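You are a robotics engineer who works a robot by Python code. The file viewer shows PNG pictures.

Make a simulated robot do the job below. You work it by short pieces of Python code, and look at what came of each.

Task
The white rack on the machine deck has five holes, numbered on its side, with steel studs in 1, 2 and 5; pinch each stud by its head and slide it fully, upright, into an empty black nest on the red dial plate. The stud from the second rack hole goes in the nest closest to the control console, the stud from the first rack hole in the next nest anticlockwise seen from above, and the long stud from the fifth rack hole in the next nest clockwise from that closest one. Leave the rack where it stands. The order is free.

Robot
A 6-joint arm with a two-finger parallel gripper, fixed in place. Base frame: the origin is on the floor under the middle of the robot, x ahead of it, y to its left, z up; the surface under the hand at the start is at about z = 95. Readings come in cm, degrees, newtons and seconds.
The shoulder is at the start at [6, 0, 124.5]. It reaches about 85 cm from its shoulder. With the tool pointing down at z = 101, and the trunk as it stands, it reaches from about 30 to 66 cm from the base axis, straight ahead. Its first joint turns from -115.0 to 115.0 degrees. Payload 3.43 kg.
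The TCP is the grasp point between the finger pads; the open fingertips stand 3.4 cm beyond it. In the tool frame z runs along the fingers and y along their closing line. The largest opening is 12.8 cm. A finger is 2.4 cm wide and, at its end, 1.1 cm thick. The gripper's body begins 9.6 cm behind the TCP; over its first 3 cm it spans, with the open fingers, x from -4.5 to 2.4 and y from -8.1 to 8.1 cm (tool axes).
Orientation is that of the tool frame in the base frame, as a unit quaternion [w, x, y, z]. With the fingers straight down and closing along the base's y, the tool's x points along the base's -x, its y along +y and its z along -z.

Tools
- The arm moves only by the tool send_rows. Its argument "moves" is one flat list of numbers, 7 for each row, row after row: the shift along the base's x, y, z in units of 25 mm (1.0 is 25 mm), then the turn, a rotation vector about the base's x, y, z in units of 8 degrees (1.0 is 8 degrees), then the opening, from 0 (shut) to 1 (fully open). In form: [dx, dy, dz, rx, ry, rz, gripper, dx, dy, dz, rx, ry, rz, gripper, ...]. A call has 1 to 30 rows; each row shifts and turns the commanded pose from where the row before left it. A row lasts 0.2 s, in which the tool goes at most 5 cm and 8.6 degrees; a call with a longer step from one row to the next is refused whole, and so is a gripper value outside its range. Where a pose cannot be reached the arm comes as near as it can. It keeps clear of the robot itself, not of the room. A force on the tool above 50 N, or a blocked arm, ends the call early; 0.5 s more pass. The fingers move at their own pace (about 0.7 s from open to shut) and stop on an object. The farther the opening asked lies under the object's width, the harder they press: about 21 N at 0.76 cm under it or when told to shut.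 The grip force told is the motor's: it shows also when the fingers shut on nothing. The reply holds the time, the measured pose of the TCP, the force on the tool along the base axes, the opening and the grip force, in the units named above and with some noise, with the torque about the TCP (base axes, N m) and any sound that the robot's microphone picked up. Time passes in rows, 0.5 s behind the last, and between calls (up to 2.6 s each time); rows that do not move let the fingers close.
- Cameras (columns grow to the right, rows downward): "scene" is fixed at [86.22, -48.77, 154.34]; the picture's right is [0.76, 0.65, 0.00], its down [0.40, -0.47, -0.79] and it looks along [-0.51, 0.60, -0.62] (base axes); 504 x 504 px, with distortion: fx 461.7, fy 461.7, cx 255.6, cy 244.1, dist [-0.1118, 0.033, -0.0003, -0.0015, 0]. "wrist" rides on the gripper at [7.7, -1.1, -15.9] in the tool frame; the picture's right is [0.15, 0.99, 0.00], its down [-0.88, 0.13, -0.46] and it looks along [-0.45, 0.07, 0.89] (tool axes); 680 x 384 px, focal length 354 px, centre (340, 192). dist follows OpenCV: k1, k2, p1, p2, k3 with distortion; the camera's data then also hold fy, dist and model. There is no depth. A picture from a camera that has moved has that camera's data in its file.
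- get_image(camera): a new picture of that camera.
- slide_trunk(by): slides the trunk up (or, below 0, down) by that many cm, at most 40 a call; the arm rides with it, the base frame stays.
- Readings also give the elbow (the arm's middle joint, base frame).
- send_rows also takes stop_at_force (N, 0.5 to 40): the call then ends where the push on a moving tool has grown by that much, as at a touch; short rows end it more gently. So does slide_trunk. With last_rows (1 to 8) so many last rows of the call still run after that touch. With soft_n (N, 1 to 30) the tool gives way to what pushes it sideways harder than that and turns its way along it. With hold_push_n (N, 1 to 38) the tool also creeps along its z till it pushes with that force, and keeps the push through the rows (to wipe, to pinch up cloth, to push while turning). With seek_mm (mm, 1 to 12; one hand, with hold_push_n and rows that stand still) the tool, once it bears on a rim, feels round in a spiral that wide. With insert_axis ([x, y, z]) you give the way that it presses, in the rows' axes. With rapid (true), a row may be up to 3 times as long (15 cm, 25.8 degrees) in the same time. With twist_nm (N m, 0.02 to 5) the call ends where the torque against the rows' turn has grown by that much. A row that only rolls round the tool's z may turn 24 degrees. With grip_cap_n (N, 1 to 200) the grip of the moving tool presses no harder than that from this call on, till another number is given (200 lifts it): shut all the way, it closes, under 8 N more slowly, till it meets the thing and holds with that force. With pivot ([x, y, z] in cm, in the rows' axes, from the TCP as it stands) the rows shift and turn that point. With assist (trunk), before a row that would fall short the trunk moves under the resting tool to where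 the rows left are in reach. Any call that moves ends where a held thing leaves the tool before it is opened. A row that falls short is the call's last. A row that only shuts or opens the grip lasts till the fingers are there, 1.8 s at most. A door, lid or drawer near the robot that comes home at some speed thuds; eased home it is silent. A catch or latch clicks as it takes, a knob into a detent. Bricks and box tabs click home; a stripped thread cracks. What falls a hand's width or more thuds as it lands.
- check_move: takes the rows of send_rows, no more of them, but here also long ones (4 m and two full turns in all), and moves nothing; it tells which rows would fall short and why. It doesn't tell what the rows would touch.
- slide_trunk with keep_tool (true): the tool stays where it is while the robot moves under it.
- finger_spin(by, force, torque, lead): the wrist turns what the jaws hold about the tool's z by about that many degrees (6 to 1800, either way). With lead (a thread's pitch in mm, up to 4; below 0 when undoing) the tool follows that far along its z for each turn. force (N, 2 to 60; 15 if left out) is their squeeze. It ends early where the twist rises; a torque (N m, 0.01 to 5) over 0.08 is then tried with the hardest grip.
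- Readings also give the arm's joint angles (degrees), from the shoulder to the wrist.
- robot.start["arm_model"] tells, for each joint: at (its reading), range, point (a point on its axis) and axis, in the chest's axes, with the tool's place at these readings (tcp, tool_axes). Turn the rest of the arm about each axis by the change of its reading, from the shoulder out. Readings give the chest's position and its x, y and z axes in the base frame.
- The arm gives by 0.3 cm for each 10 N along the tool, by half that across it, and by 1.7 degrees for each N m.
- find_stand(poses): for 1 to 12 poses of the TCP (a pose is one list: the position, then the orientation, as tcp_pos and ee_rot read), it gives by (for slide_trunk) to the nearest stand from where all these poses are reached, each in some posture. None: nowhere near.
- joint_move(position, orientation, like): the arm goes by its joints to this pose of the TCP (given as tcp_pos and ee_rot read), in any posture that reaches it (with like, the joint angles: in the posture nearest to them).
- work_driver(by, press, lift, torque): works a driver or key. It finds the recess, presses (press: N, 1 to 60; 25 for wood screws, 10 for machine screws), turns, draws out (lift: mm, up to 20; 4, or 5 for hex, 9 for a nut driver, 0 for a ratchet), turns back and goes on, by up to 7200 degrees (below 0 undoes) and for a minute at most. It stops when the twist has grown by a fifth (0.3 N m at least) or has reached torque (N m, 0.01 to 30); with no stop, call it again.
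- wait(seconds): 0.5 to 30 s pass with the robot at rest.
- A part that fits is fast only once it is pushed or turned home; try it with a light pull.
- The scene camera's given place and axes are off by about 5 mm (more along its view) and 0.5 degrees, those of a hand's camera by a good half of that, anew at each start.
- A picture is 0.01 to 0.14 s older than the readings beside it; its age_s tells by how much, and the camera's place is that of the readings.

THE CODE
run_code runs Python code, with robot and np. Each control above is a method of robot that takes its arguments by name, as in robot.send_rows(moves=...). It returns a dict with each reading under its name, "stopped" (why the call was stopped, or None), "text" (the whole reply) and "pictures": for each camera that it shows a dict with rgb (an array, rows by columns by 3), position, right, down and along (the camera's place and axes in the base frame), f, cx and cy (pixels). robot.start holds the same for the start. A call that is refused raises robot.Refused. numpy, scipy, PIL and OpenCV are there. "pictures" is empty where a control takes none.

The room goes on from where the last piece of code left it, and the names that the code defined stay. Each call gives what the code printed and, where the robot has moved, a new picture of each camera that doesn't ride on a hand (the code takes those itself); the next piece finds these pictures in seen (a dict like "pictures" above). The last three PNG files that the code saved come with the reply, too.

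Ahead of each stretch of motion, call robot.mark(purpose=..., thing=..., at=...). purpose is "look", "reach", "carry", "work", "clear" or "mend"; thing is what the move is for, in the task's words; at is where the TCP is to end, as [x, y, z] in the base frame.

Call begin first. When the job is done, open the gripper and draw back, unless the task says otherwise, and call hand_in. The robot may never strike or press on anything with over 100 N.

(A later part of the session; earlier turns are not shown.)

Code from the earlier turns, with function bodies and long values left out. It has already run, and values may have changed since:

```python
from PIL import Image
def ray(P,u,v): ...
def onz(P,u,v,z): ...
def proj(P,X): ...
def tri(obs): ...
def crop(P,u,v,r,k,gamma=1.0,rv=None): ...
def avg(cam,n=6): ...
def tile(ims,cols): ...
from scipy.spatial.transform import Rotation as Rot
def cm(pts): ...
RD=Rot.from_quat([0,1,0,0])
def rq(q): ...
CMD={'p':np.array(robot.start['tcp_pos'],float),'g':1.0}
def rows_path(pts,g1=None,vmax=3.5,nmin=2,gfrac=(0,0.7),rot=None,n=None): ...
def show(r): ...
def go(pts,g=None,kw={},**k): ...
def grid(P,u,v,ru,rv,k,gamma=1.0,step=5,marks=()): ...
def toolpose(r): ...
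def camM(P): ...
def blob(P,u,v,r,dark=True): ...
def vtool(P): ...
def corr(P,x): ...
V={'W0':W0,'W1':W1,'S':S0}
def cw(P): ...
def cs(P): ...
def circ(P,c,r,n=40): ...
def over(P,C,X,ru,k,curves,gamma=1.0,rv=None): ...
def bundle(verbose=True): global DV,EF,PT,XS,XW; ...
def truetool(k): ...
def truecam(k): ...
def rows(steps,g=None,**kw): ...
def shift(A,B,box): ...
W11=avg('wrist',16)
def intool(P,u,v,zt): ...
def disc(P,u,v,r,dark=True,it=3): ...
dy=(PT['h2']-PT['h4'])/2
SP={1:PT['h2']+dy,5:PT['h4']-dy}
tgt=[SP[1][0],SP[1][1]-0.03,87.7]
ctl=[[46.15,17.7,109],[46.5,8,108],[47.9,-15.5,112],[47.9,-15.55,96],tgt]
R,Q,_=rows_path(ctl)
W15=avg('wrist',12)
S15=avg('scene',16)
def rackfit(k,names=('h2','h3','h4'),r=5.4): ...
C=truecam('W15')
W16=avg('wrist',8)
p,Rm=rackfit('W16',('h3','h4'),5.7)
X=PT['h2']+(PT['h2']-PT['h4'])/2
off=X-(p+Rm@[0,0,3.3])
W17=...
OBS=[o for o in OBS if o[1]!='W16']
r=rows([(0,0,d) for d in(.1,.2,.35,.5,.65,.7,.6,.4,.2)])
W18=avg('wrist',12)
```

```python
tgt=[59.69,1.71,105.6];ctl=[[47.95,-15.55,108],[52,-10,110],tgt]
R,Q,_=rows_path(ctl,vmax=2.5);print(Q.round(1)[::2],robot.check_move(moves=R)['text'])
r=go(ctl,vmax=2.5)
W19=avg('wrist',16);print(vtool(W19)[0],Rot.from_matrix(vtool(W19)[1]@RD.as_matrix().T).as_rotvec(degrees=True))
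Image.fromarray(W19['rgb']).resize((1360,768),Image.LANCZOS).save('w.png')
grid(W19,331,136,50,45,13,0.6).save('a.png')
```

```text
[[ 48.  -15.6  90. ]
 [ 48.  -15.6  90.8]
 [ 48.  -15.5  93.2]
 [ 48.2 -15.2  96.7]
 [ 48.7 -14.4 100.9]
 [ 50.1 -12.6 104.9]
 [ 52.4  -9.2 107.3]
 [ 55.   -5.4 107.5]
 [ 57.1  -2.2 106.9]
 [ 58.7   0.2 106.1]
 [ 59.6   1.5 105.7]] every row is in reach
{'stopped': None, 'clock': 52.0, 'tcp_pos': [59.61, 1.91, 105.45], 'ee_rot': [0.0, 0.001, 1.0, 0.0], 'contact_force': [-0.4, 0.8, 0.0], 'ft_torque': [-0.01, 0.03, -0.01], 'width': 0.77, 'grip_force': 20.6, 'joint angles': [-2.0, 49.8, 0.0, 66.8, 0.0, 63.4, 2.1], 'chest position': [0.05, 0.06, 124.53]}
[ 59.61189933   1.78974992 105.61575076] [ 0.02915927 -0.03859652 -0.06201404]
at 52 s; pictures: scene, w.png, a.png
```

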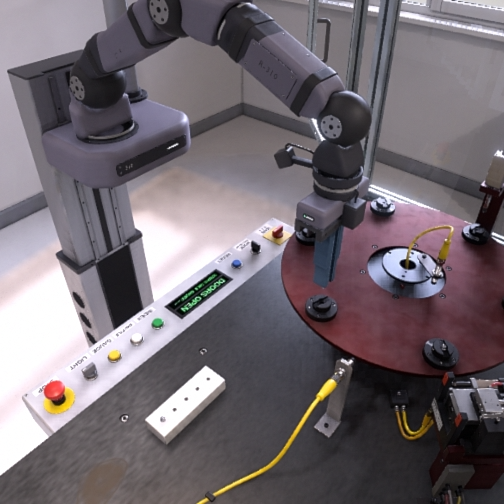

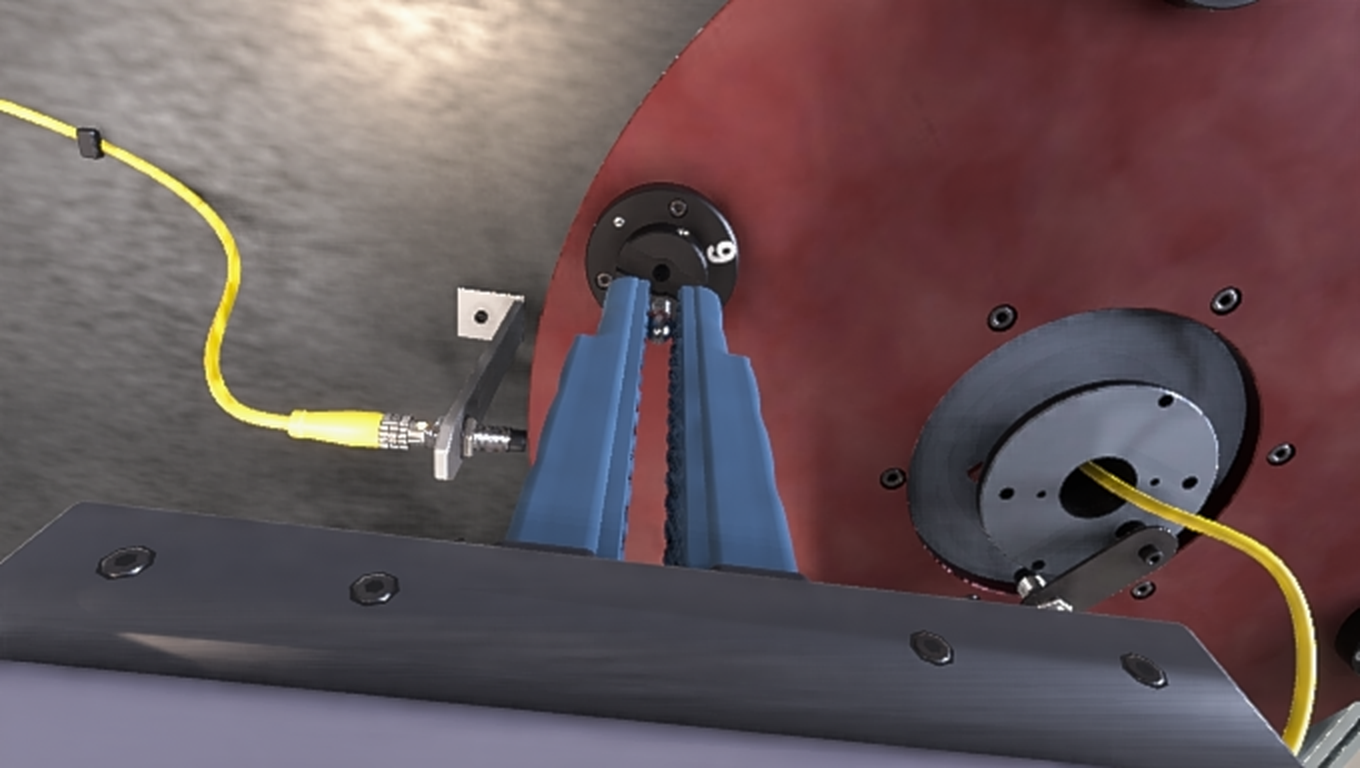

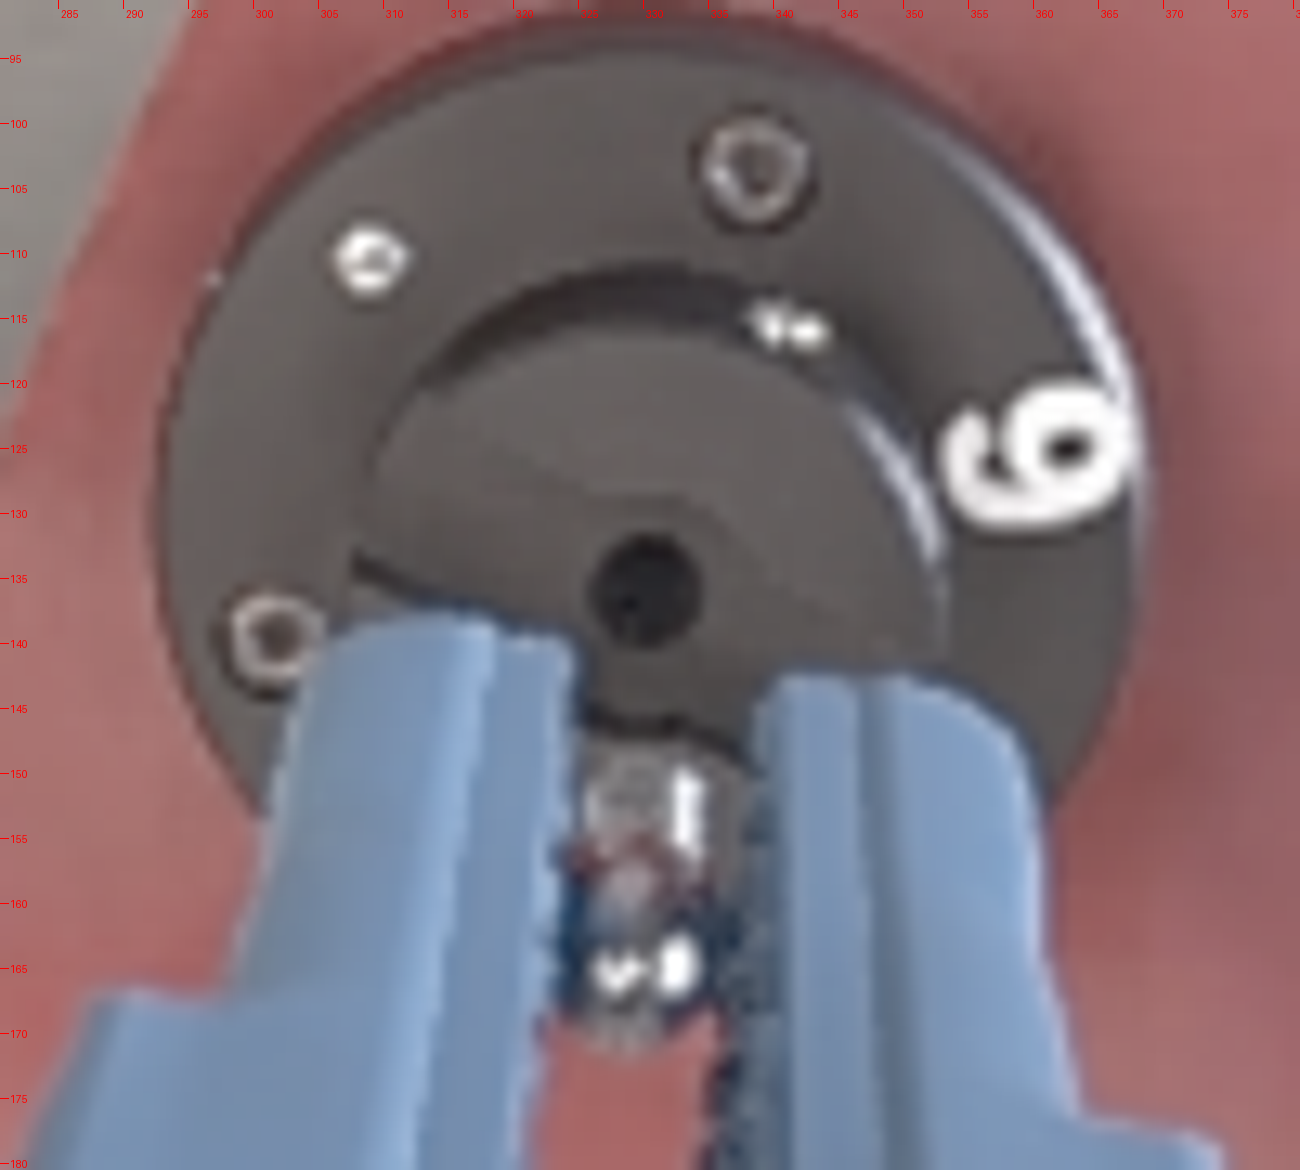

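```python
V['W19']=W19
hb,dm=disc(W19,330.2,136,4.4);print(hb,dm)
OBS+=[('n6','W19',*hb,.15),('n6a','W19',338.8,103.4,.3),('n6p','W19',309.1,110.6,.3),('n6b','W19',301.7,139.5,.3),('n6b','W7',389.5,272.4,.4),('n6d','W19',362.6,125.0,.3),('n6d','W7',436.5,263.6,.5)]
bundle(False);p,Rm=truetool('W19');print(p,[ (n,PT[n].round(2)) for n in('n5','n6','n6a','n6p','n6b','n6d')])
print('collar',intool(W17,329.3,162.2,3.31),'tip',intool(W18,329.9,152.7,5.0))
TIP=intool(W18,329.9,152.7,5.0);d=PT['n6']-(p+Rm@TIP);print(d)
CMD['p']=p.copy()
r=go([p+[d[0],d[1],-2],p+d+[0,0,0.4]],vmax=0.9)
W20=avg('wrist',16);print(vtool(W20)[0],Rot.from_matrix(vtool(W20)[1]@RD.as_matrix().T).as_rotvec(degrees=True))
grid(W20,331,142,50,45,13,0.6).save('a.png')
```

```text
[330.17 136.19] 8.75
[ 59.5849957    1.78954508 105.58082889] [('n5', array([46.09, 17.71, 97.09])), ('n6', array([59.78,  1.75, 97.1 ])), ('n6a', array([57.58,  2.06, 96.2 ])), ('n6p', array([5.837e+01, 3.000e-02, 9.630e+01])), ('n6b', array([60.63, -0.29, 96.22])), ('n6d', array([58.93,  4.01, 96.11]))]
collar [-0.07993991  0.00444296  3.31      ] tip [-0.12887993  0.00671001  5.        ]
[ 0.06908003 -0.04664785 -3.4801959 ]
{'stopped': None, 'clock': 53.5, 'tcp_pos': [59.63, 1.85, 102.28], 'ee_rot': [0.0, 0.001, 1.0, 0.001], 'contact_force': [0.2, 0.1, 0.2], 'ft_torque': [0.02, 0.01, -0.03], 'width': 0.77, 'grip_force': 21.2, 'joint angles': [-2.0, 52.9, 0.0, 67.3, 0.1, 59.8, 2.0], 'chest position': [0.05, 0.05, 124.53]}
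[ 59.72150843   1.85743422 102.29471376] [ 0.02881766 -0.0309587  -0.15288556]
at 54 s; pictures: scene, a.png
```

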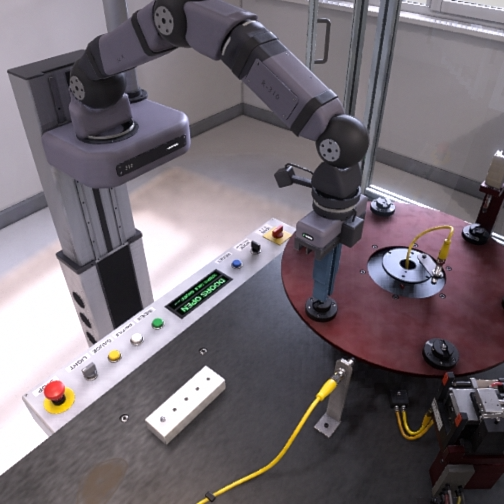

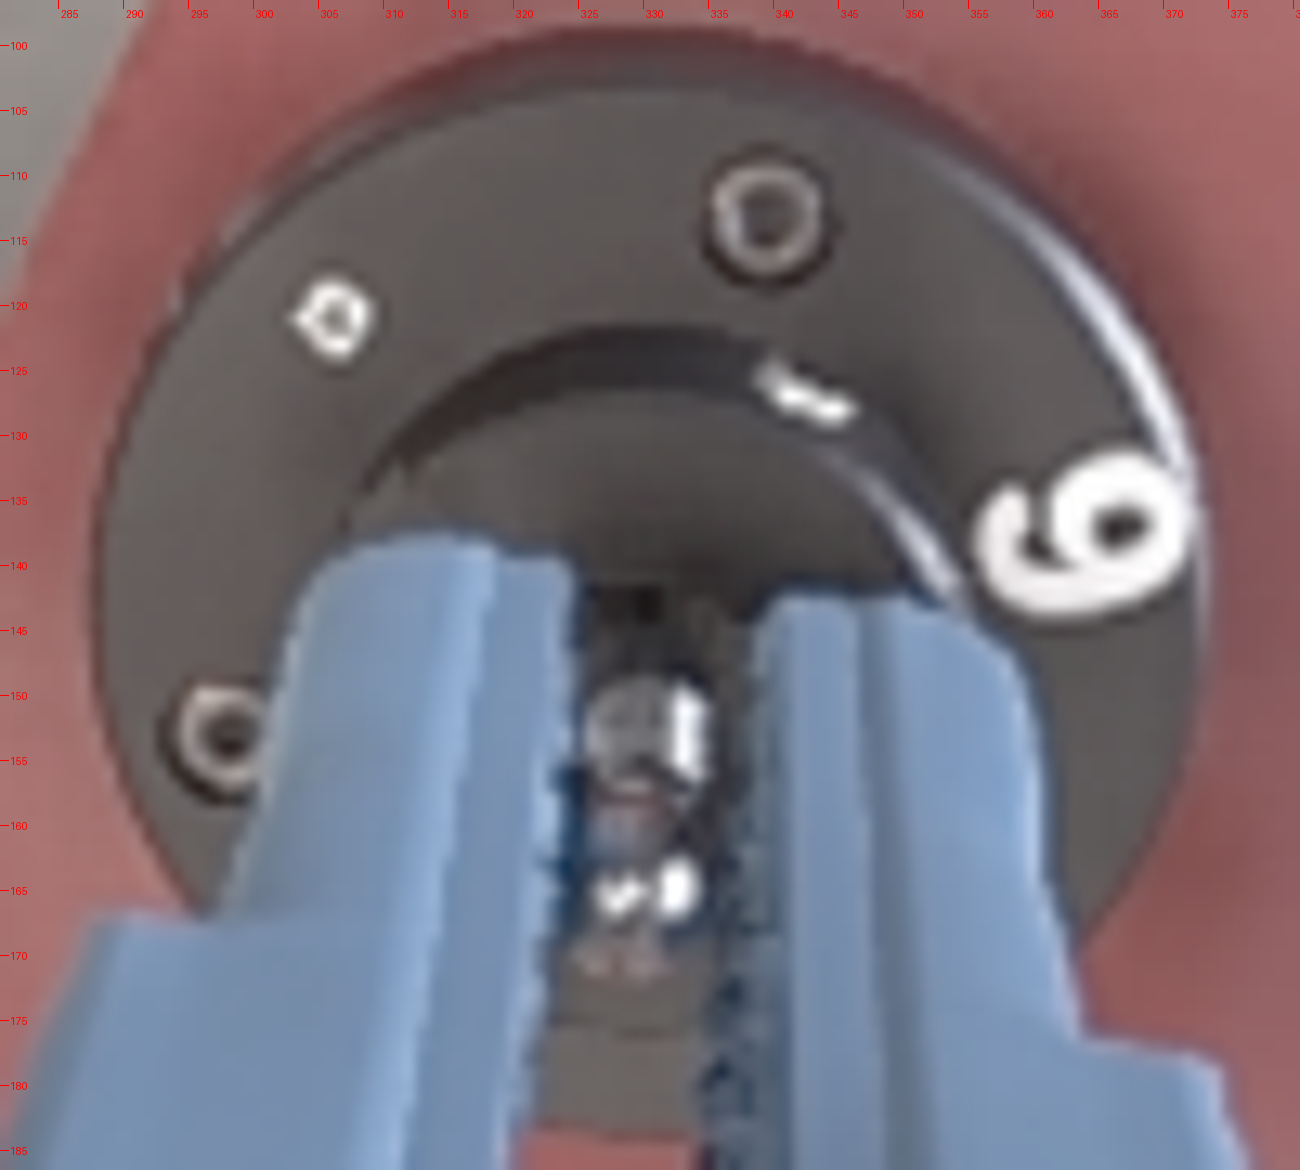

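```python
V['W20']=W20
OBS+=[('n6a','W20',339.6,113.3,.3),('n6p','W20',306.3,121.0,.3),('n6b','W20',298.2,153.3,.3),('n6d','W20',366.8,137.1,.3)]
bundle(False);p,Rm=truetool('W20');C=truecam('W20');print(p,PT['n6'])
d=PT['n6']-(p+Rm@TIP);print('to hole',d)
X=PT['n6'];T=p+Rm@TIP
over(W20,C,X,18,30,[circ(C,X,.325),circ(C,T,.29)],0.5).save('a.png')
```

```text
[ 59.74347622   1.77531858 102.29471705] [59.77945934  1.77409325 97.09671194]
to hole [-0.0976262  -0.00256321 -0.19812492]
at 54 s; pictures: a.png
```

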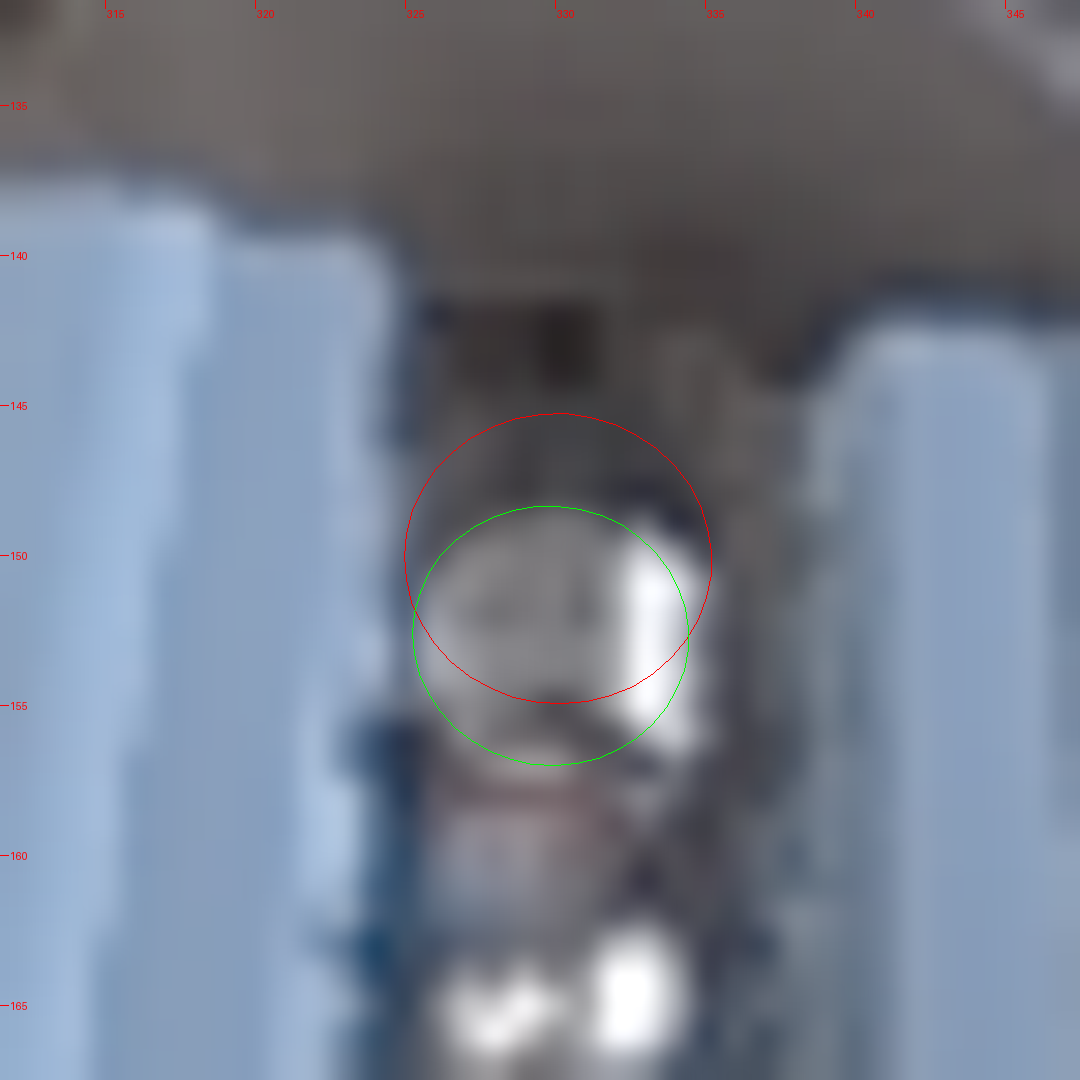

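```python
CMD['p']=p.copy()
r=rows([(-0.085,0.0,-0.03)]+[(0,0,-.1)]*18,stop_at_force=3)
W21=avg('wrist',16);print(vtool(W21)[0],Rot.from_matrix(vtool(W21)[1]@RD.as_matrix().T).as_rotvec(degrees=True))
grid(W21,331,146,50,45,13,0.6).save('a.png')
```

```text
{'stopped': "stopped in row 8: the force on the tool changed by as much as was asked; the commanded pose now lies on the row's line, as far along as the tool got", 'clock': 55.6, 'tcp_pos': [59.73, 1.93, 101.86], 'ee_rot': [0.0, 0.001, 1.0, 0.001], 'contact_force': [1.0, -0.2, -0.3], 'ft_torque': [0.0, -0.02, 0.0], 'width': 0.77, 'grip_force': 21.0, 'joint angles': [-2.0, 53.0, 0.0, 67.8, 0.1, 59.2, 2.0], 'chest position': [0.04, 0.05, 124.53]}
clock: 55.6
tcp_pos: [59.73, 1.93, 101.86]
ee_rot: [0.0, 0.001, 1.0, 0.001]
contact_force: [1.0, -0.2, -0.3]
ft_torque: [0.0, -0.02, 0.0]
width: 0.77
grip_force: 21.0
joint angles: [-2.0, 53.0, 0.0, 67.8, 0.1, 59.2, 2.0]
elbow: [31.81, 0.77, 139.63]
joints allow a turn about the tool's z of: [170.0, -170.0]
trunk travel left (down, up): [-92.5, 6.5]
chest position: [0.04, 0.05, 124.53]
chest axes: [[1.0, 0.0, 0.0001], [0.0, 1.0, 0.0], [-0.0001, 0.0, 1.0]]
stopped in row 8: the force on the tool changed by as much as was asked; the commanded pose now lies on the row's line, as far along as the tool got
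[ 59.76228994   1.84286827 102.12270788] [ 0.10110161 -0.00555535 -0.03858177]
at 56 s; pictures: scene, a.png
```

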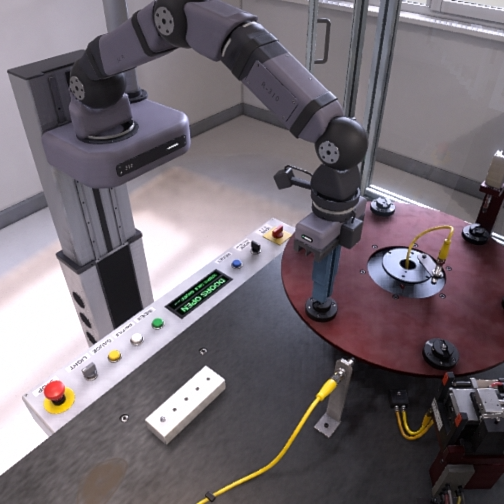

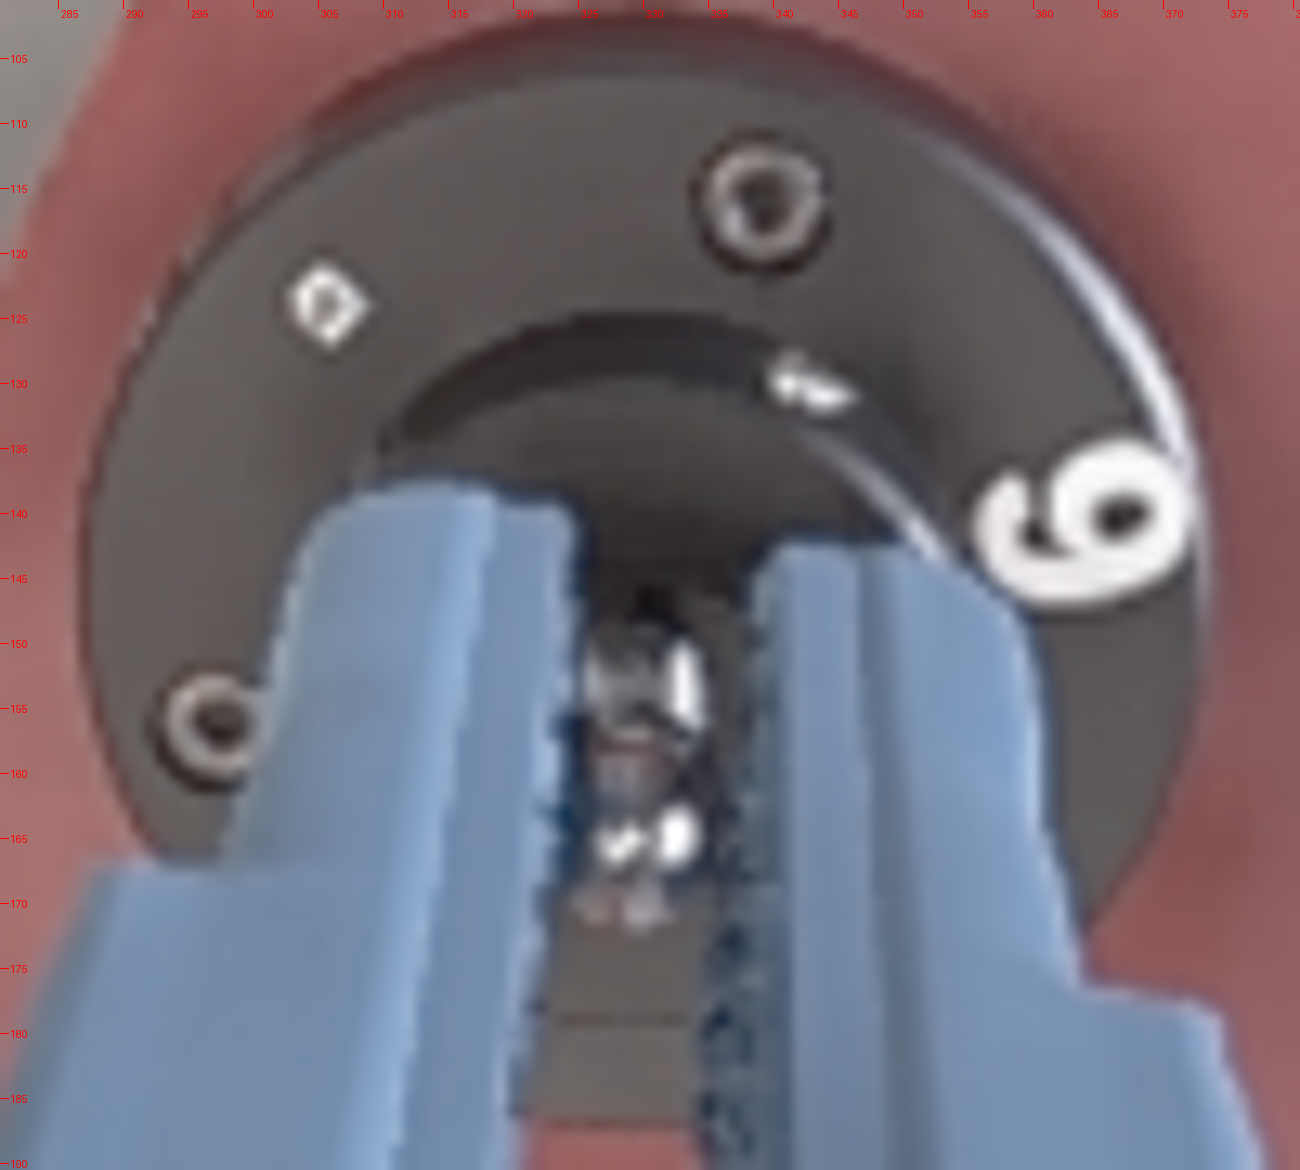

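```python
V['W21']=W21
OBS+=[('n6a','W21',339.4,116.2,.3),('n6p','W21',305.7,123.9,.3),('n6b','W21',297.4,156.4,.3),('n6d','W21',366.8,140.3,.3)]
bundle(False);p,Rm=truetool('W21');C=truecam('W21');print(p,PT['n6'],truetool('W20')[0])
d=PT['n6']-(p+Rm@TIP);print('to hole',d)
X=PT['n6'];T=p+Rm@TIP
tile([over(W21,C,X,14,24,[circ(C,X,.325),circ(C,T,.29)],0.5),grid(W21,330,153,14,14,24,0.5),grid(W20,330,153,14,14,24,0.5),grid(W18,330,153,14,14,24,1.5)],2).save('a.png')
print('hole in image',proj(C,X))
C13=truecam('W13');print('n5 at insertion: hole rel. tool',truetool('W13')[1].T@(PT['n5']-truetool('W13')[0]),intool(W11,330.3,151.9,4.71))
```

```text
[ 59.66113119   1.78668435 102.06173396] [59.81266748  1.78983936 97.083746  ] [ 59.76319717   1.78879182 102.3127266 ]
to hole [ 0.03301588 -0.00670886  0.0222631 ]
hole in image [329.71059741 153.29232144]
n5 at insertion: hole rel. tool [ 0.07444441 -0.02641627  3.82362857] [0.03775828 0.01787233 4.71      ]
at 56 s; pictures: a.png
```

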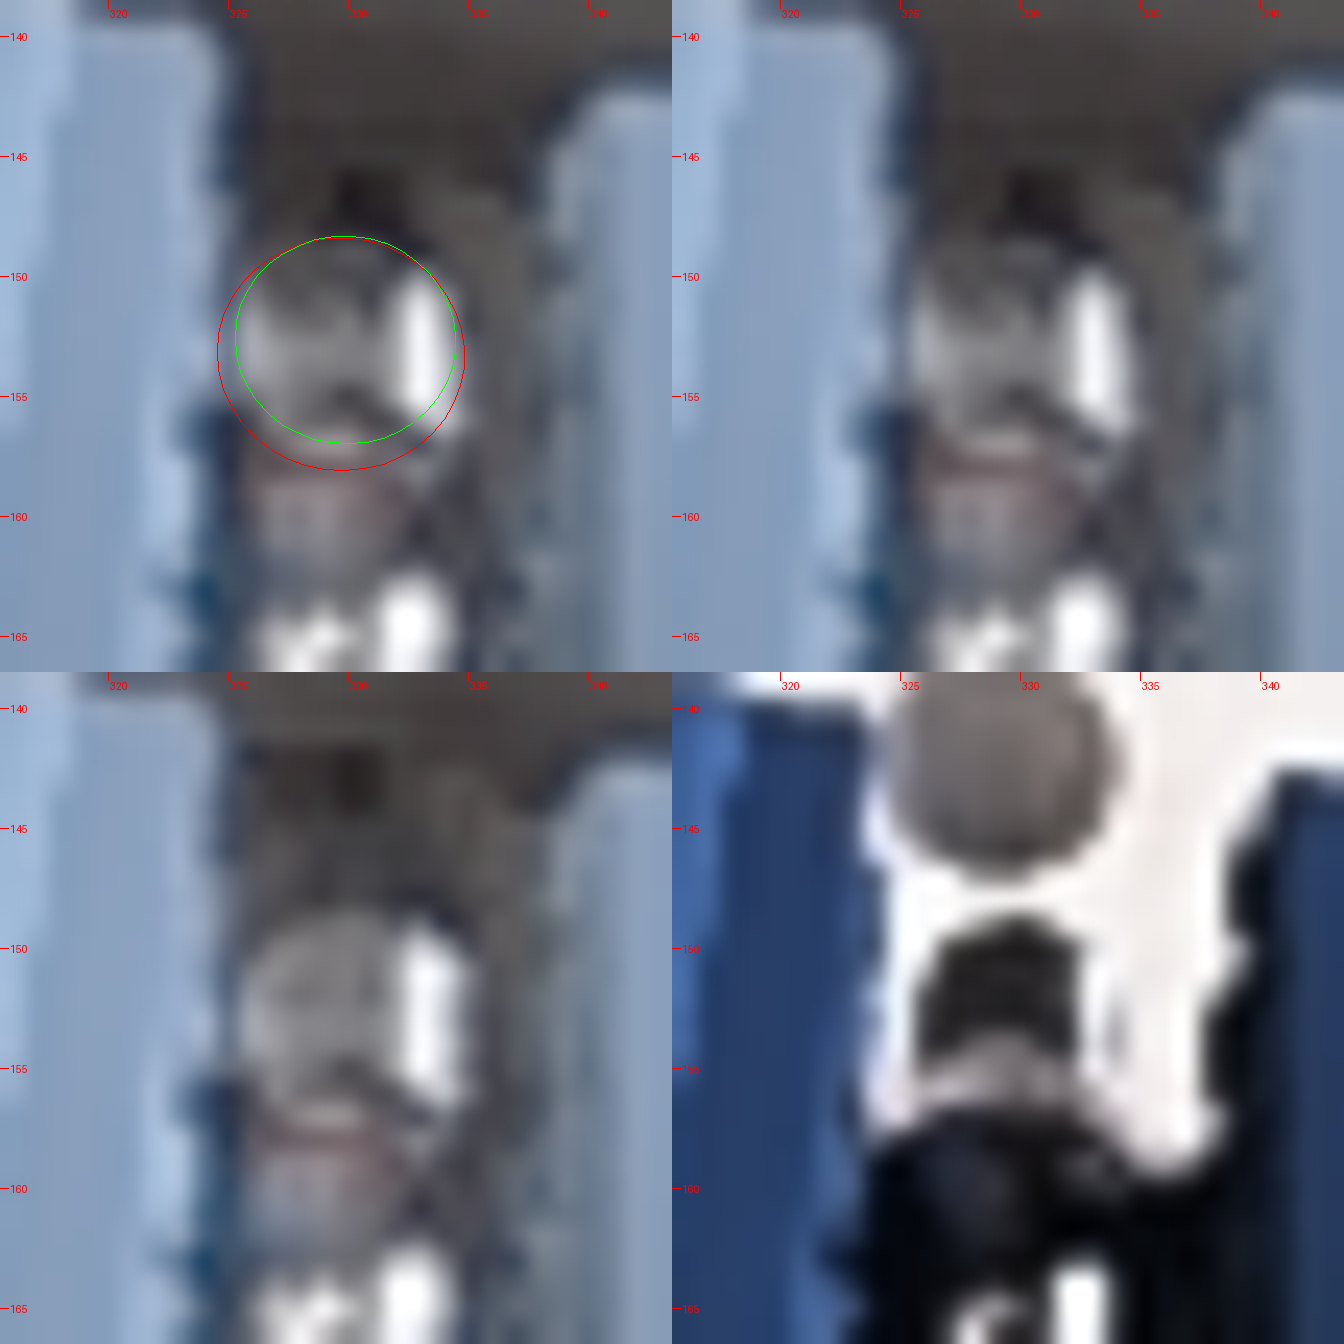

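```python
CMD['p']=p.copy()
r=rows([(0.06,-0.01,0.0)]+[(0,0,-.1)]*15,stop_at_force=3.5)
W22=avg('wrist',16);print(vtool(W22)[0],Rot.from_matrix(vtool(W22)[1]@RD.as_matrix().T).as_rotvec(degrees=True))
grid(W22,331,146,50,45,13,0.6).save('a.png')
```

```text
{'stopped': "stopped in row 16: the force on the tool changed by as much as was asked; the commanded pose now lies on the row's line, as far along as the tool got", 'clock': 59.3, 'tcp_pos': [59.68, 1.95, 100.97], 'ee_rot': [0.0, 0.001, 1.0, 0.001], 'contact_force': [0.1, 0.2, 1.0], 'ft_torque': [-0.02, 0.02, 0.01], 'width': 0.77, 'grip_force': 21.1, 'joint angles': [-2.0, 54.1, 0.0, 67.9, 0.1, 57.9, 2.0], 'chest position': [0.04, 0.05, 124.53]}
clock: 59.3
tcp_pos: [59.68, 1.95, 100.97]
ee_rot: [0.0, 0.001, 1.0, 0.001]
contact_force: [0.1, 0.2, 1.0]
ft_torque: [-0.02, 0.02, 0.01]
width: 0.77
grip_force: 21.1
joint angles: [-2.0, 54.1, 0.0, 67.9, 0.1, 57.9, 2.0]
elbow: [32.15, 0.9, 139.28]
joints allow a turn about the tool's z of: [170.0, -170.0]
trunk travel left (down, up): [-92.5, 6.5]
chest position: [0.04, 0.05, 124.53]
chest axes: [[1.0, 0.0, 0.0001], [0.0, 1.0, 0.0], [-0.0001, 0.0, 1.0]]
stopped in row 16: the force on the tool changed by as much as was asked; the commanded pose now lies on the row's line, as far along as the tool got
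[ 59.69819042   1.76637458 100.92720432] [-0.04120137 -0.05936001 -0.09063102]
at 59 s; pictures: scene, a.png
```

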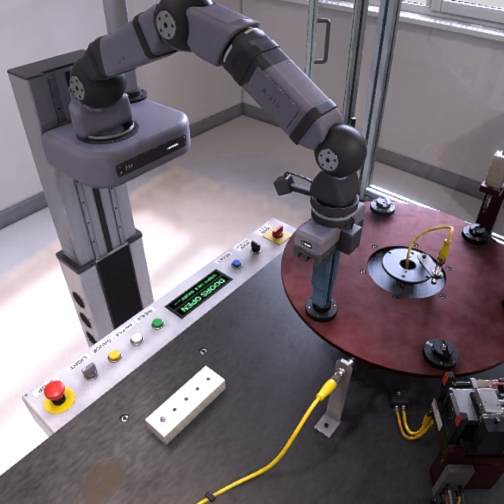

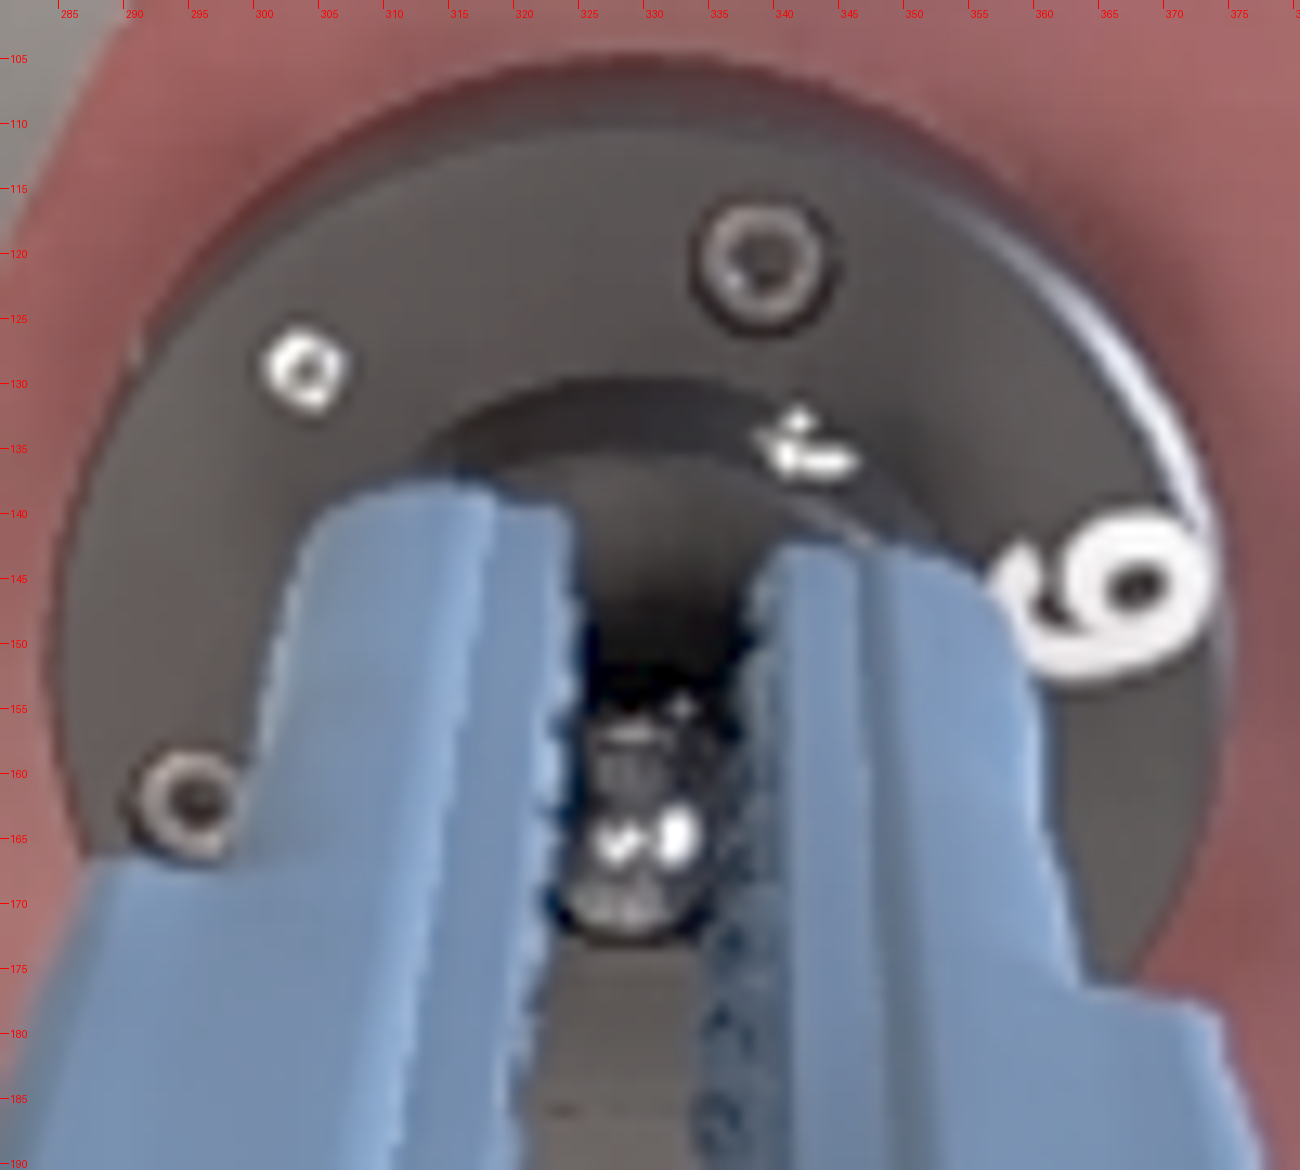

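```python
V['W22']=W22
OBS+=[('n6a','W22',339.3,120.7,.3),('n6p','W22',304.0,128.8,.3),('n6b','W22',295.6,162.3,.3),('n6d','W22',368.0,145.5,.3)]
bundle(False);p,Rm=truetool('W22');print(p,PT['n6'],'hole in tool',Rm.T@(PT['n6']-p))
CMD['p']=p.copy()
robot.mark(purpose='clear',thing='stud from the first rack hole',at=[59.7,1.8,104])
r=rows([(0,0,0,0.145)])
W23=avg('wrist',16);C=truecam('W22');X=PT['n6']
over(W23,C,X,36,20,[circ(C,X,.46),circ(C,X+[0,0,.55],.46)],0.6,26).save('a.png')
n4=PT['n5']+Rot.from_euler('z',120,degrees=True).apply(PT['n6']-PT['n5']);print('n4 by symmetry',n4,'by view',onz(truecam('W11'),550,243.8,97.08))
def cmk(pts):
    r=[];a=CMD['p']
    for b in pts: r+=list((np.array(b)-a)/2.5)+[0,0,0,0.145];a=np.array(b)
    return robot.check_move(moves=[float(x) for x in r])['text']
for q in([n4[0],n4[1],106.5],[n4[0],n4[1],100.8],[n4[0]+.5,n4[1]+.5,106.5],[n4[0]+.5,n4[1]+.5,100.8],[n4[0]+1,n4[1]+1,100.8]): print(np.round(q,1),cmk([[50,20,107],q]))
```

```text
[ 59.68498415   1.79199721 100.92439261] [59.81523885  1.78555877 97.08254974] hole in tool [-0.12703067 -0.00523187  3.84195266]
{'stopped': None, 'clock': 59.8, 'tcp_pos': [59.68, 1.95, 100.97], 'ee_rot': [0.0, 0.001, 1.0, 0.001], 'contact_force': [-0.1, -0.6, 0.3], 'ft_torque': [-0.02, 0.0, -0.02], 'width': 1.89, 'grip_force': 0.0, 'joint angles': [-2.0, 54.1, 0.0, 67.9, 0.1, 58.0, 2.0], 'chest position': [0.05, 0.05, 124.53]}
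n4 by symmetry [53.02543069 37.57534299 97.08254974] by view [53.02467644 37.53153106 97.08      ]
[ 53.   37.6 106.5] every row is in reach
[ 53.   37.6 100.8] every row is in reach
[ 53.5  38.1 106.5] would fall short: row 2 (row 2: the arm is stretched; short by 1.1 cm and 0.0 degrees; no clear posture reaches the last pose from here; it does with the tool turned by [11.0, -11.0, 0.0] degrees about the base axes; with assist the robot looks for a place from which the rows are in reach)
[ 53.5  38.1 100.8] would fall short: row 2 (row 2: the arm is stretched; short by 0.6 cm and 0.0 degrees; no clear posture reaches the last pose from here; it does with the tool turned by [11.0, -11.0, 0.0] degrees about the base axes; with assist the robot looks for a place from which the rows are in reach)
[ 54.   38.6 100.8] would fall short: row 2 (row 2: the arm is stretched; short by 1.6 cm and 0.0 degrees; no clear posture reaches the last pose from here; it does with the tool turned by [11.0, -11.0, 0.0] degrees about the base axes; with assist the robot looks for a place from which the rows are in reach)
at 60 s; pictures: scene, a.png
```

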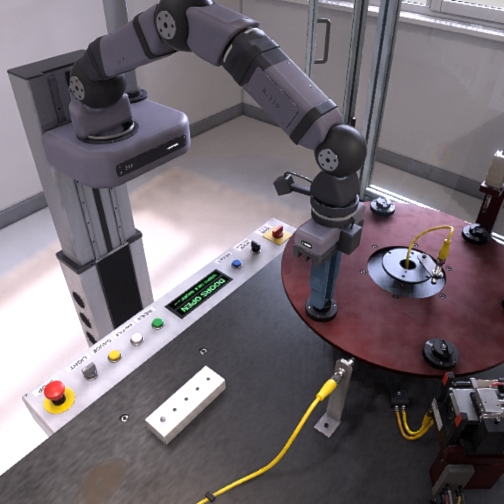

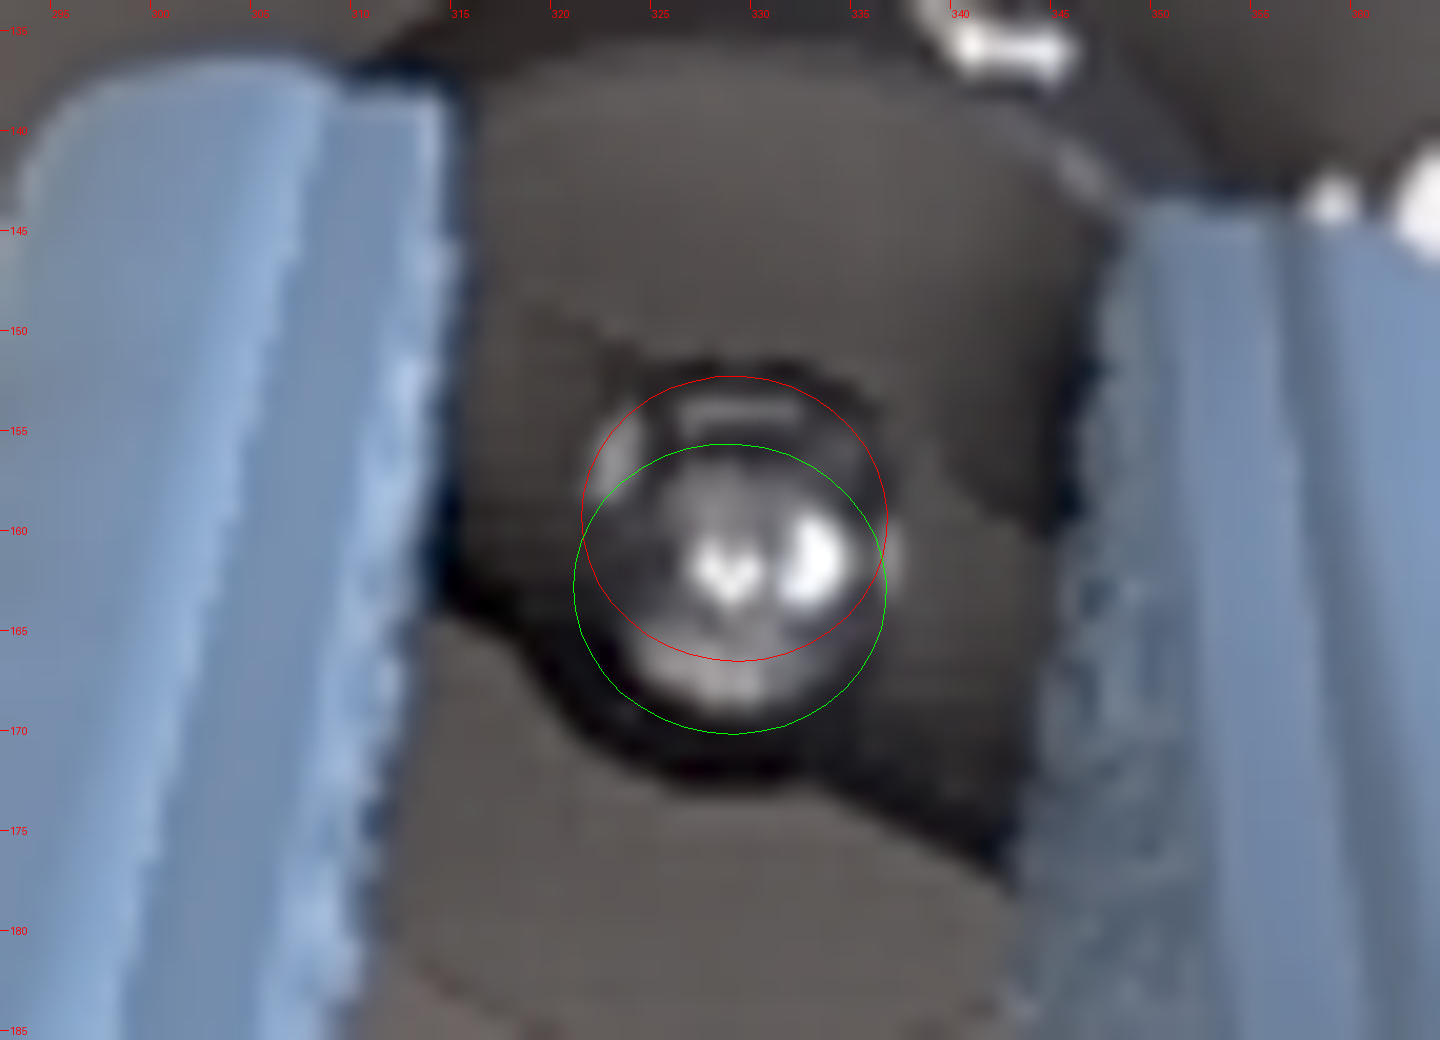

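```python
RT=(Rot.from_euler('y',-5,degrees=True)*RD).as_matrix()
X5=PT['h4']-(PT['h2']-PT['h4'])/2;print(X5)
grasp=X5+[0,0,0.057]-RT@np.array([0.55,0,3.31]);print('grasp TCP',grasp)
ins=np.array([53.03,37.55,97.65])-RT@np.array([0.55,0,3.31]);print('insert TCP',ins)
def cmk2(pts):
    r=[];a=CMD['p']
    for i,b in enumerate(pts): r+=list((np.array(b)-a)/2.5)+[0,-5/8 if i==0 else 0,0,0.145];a=np.array(b)
    return robot.check_move(moves=[float(x) for x in r])['text']
for e in(0,0.7,1.0,1.3):
    print(e,cmk2([grasp+[0,0,12],grasp,grasp+[0,0,20],ins+[e*.78,e*.62,6],ins+[e*.78,e*.62,0]]))
tgt=grasp+[0,0,1.3];ctl=[[59.68,1.79,109],[57,-5,108],[tgt[0],tgt[1],109],[tgt[0],tgt[1],95],tgt]
R,Q,_=rows_path(ctl,rot=[0,-5,0]);print(Q.round(1),robot.check_move(moves=R)['text'])
```

```text
[ 48.02694615 -26.70614906  82.87698383]
grasp TCP [ 48.28636772 -26.70614906  86.27932394]
insert TCP [ 53.28942158  37.55       100.99534011]
0 every row is in reach
0.7 every row is in reach
1.0 every row is in reach
1.3 every row is in reach
[[ 59.7   1.8 100.9]
 [ 59.7   1.8 101.3]
 [ 59.7   1.7 102.2]
 [ 59.5   1.3 103.6]
 [ 59.1   0.2 105.1]
 [ 58.3  -1.7 106.2]
 [ 57.3  -4.2 106.8]
 [ 56.2  -7.  106.9]
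 [ 55.   -9.9 106.7]
 [ 53.8 -12.9 106.1]
 [ 52.6 -15.9 105.1]
 [ 51.5 -18.8 103.7]
 [ 50.4 -21.4 101.8]
 [ 49.6 -23.5  99.6]
 [ 49.  -25.   97.1]
 [ 48.6 -26.   94.6]
 [ 48.4 -26.4  92.3]
 [ 48.3 -26.6  90.3]
 [ 48.3 -26.7  88.9]
 [ 48.3 -26.7  87.9]
 [ 48.3 -26.7  87.6]] every row is in reach
at 60 s; pictures: scene
```

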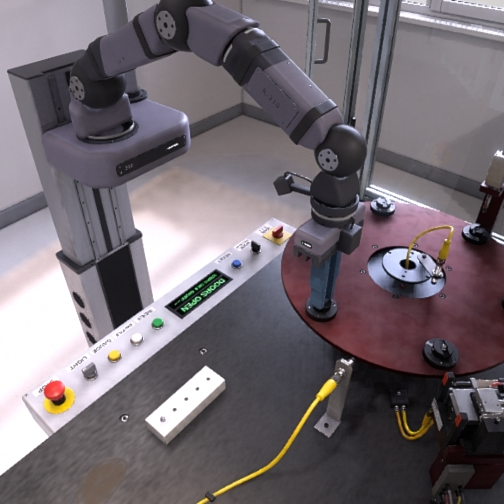

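```python
robot.mark(purpose='reach',thing='long stud in the fifth rack hole',at=[48.29,-26.71,86.3])
r=go(ctl,rot=[0,-5,0])
W24=avg('wrist',12);S24=avg('scene',16);V['W24']=W24
C=cw(W24);print([proj(C,PT[n]).round(1) for n in('h4','h3','h2')])
Image.fromarray(W24['rgb']).resize((1360,768),Image.LANCZOS).save('w.png')
over(W24,C,X5,55,13,[circ(C,X5,.46),circ(C,X5+[0,0,.5],.4),circ(C,PT['h4'],.325)],1.2,35).save('a.png')
tile([grid(S24,309,230,16,16,20,0.7),grid(S24,321,304,16,16,20,0.7)],2).save('b.png')
```

```text
{'stopped': None, 'clock': 64.1, 'tcp_pos': [48.23, -26.7, 87.53], 'ee_rot': [0.045, 0.0, 0.999, 0.0], 'contact_force': [0.6, 0.3, 0.2], 'ft_torque': [-0.01, -0.01, 0.02], 'width': 1.89, 'grip_force': 0.0, 'joint angles': [33.6, 62.2, 0.0, 82.8, 5.5, 31.0, -38.4], 'chest position': [0.05, 0.05, 124.53]}
[array([377.5, 148.2]), array([421.7, 154.4]), array([464.7, 160.3])]
at 64 s; pictures: scene, w.png, a.png, b.png
```

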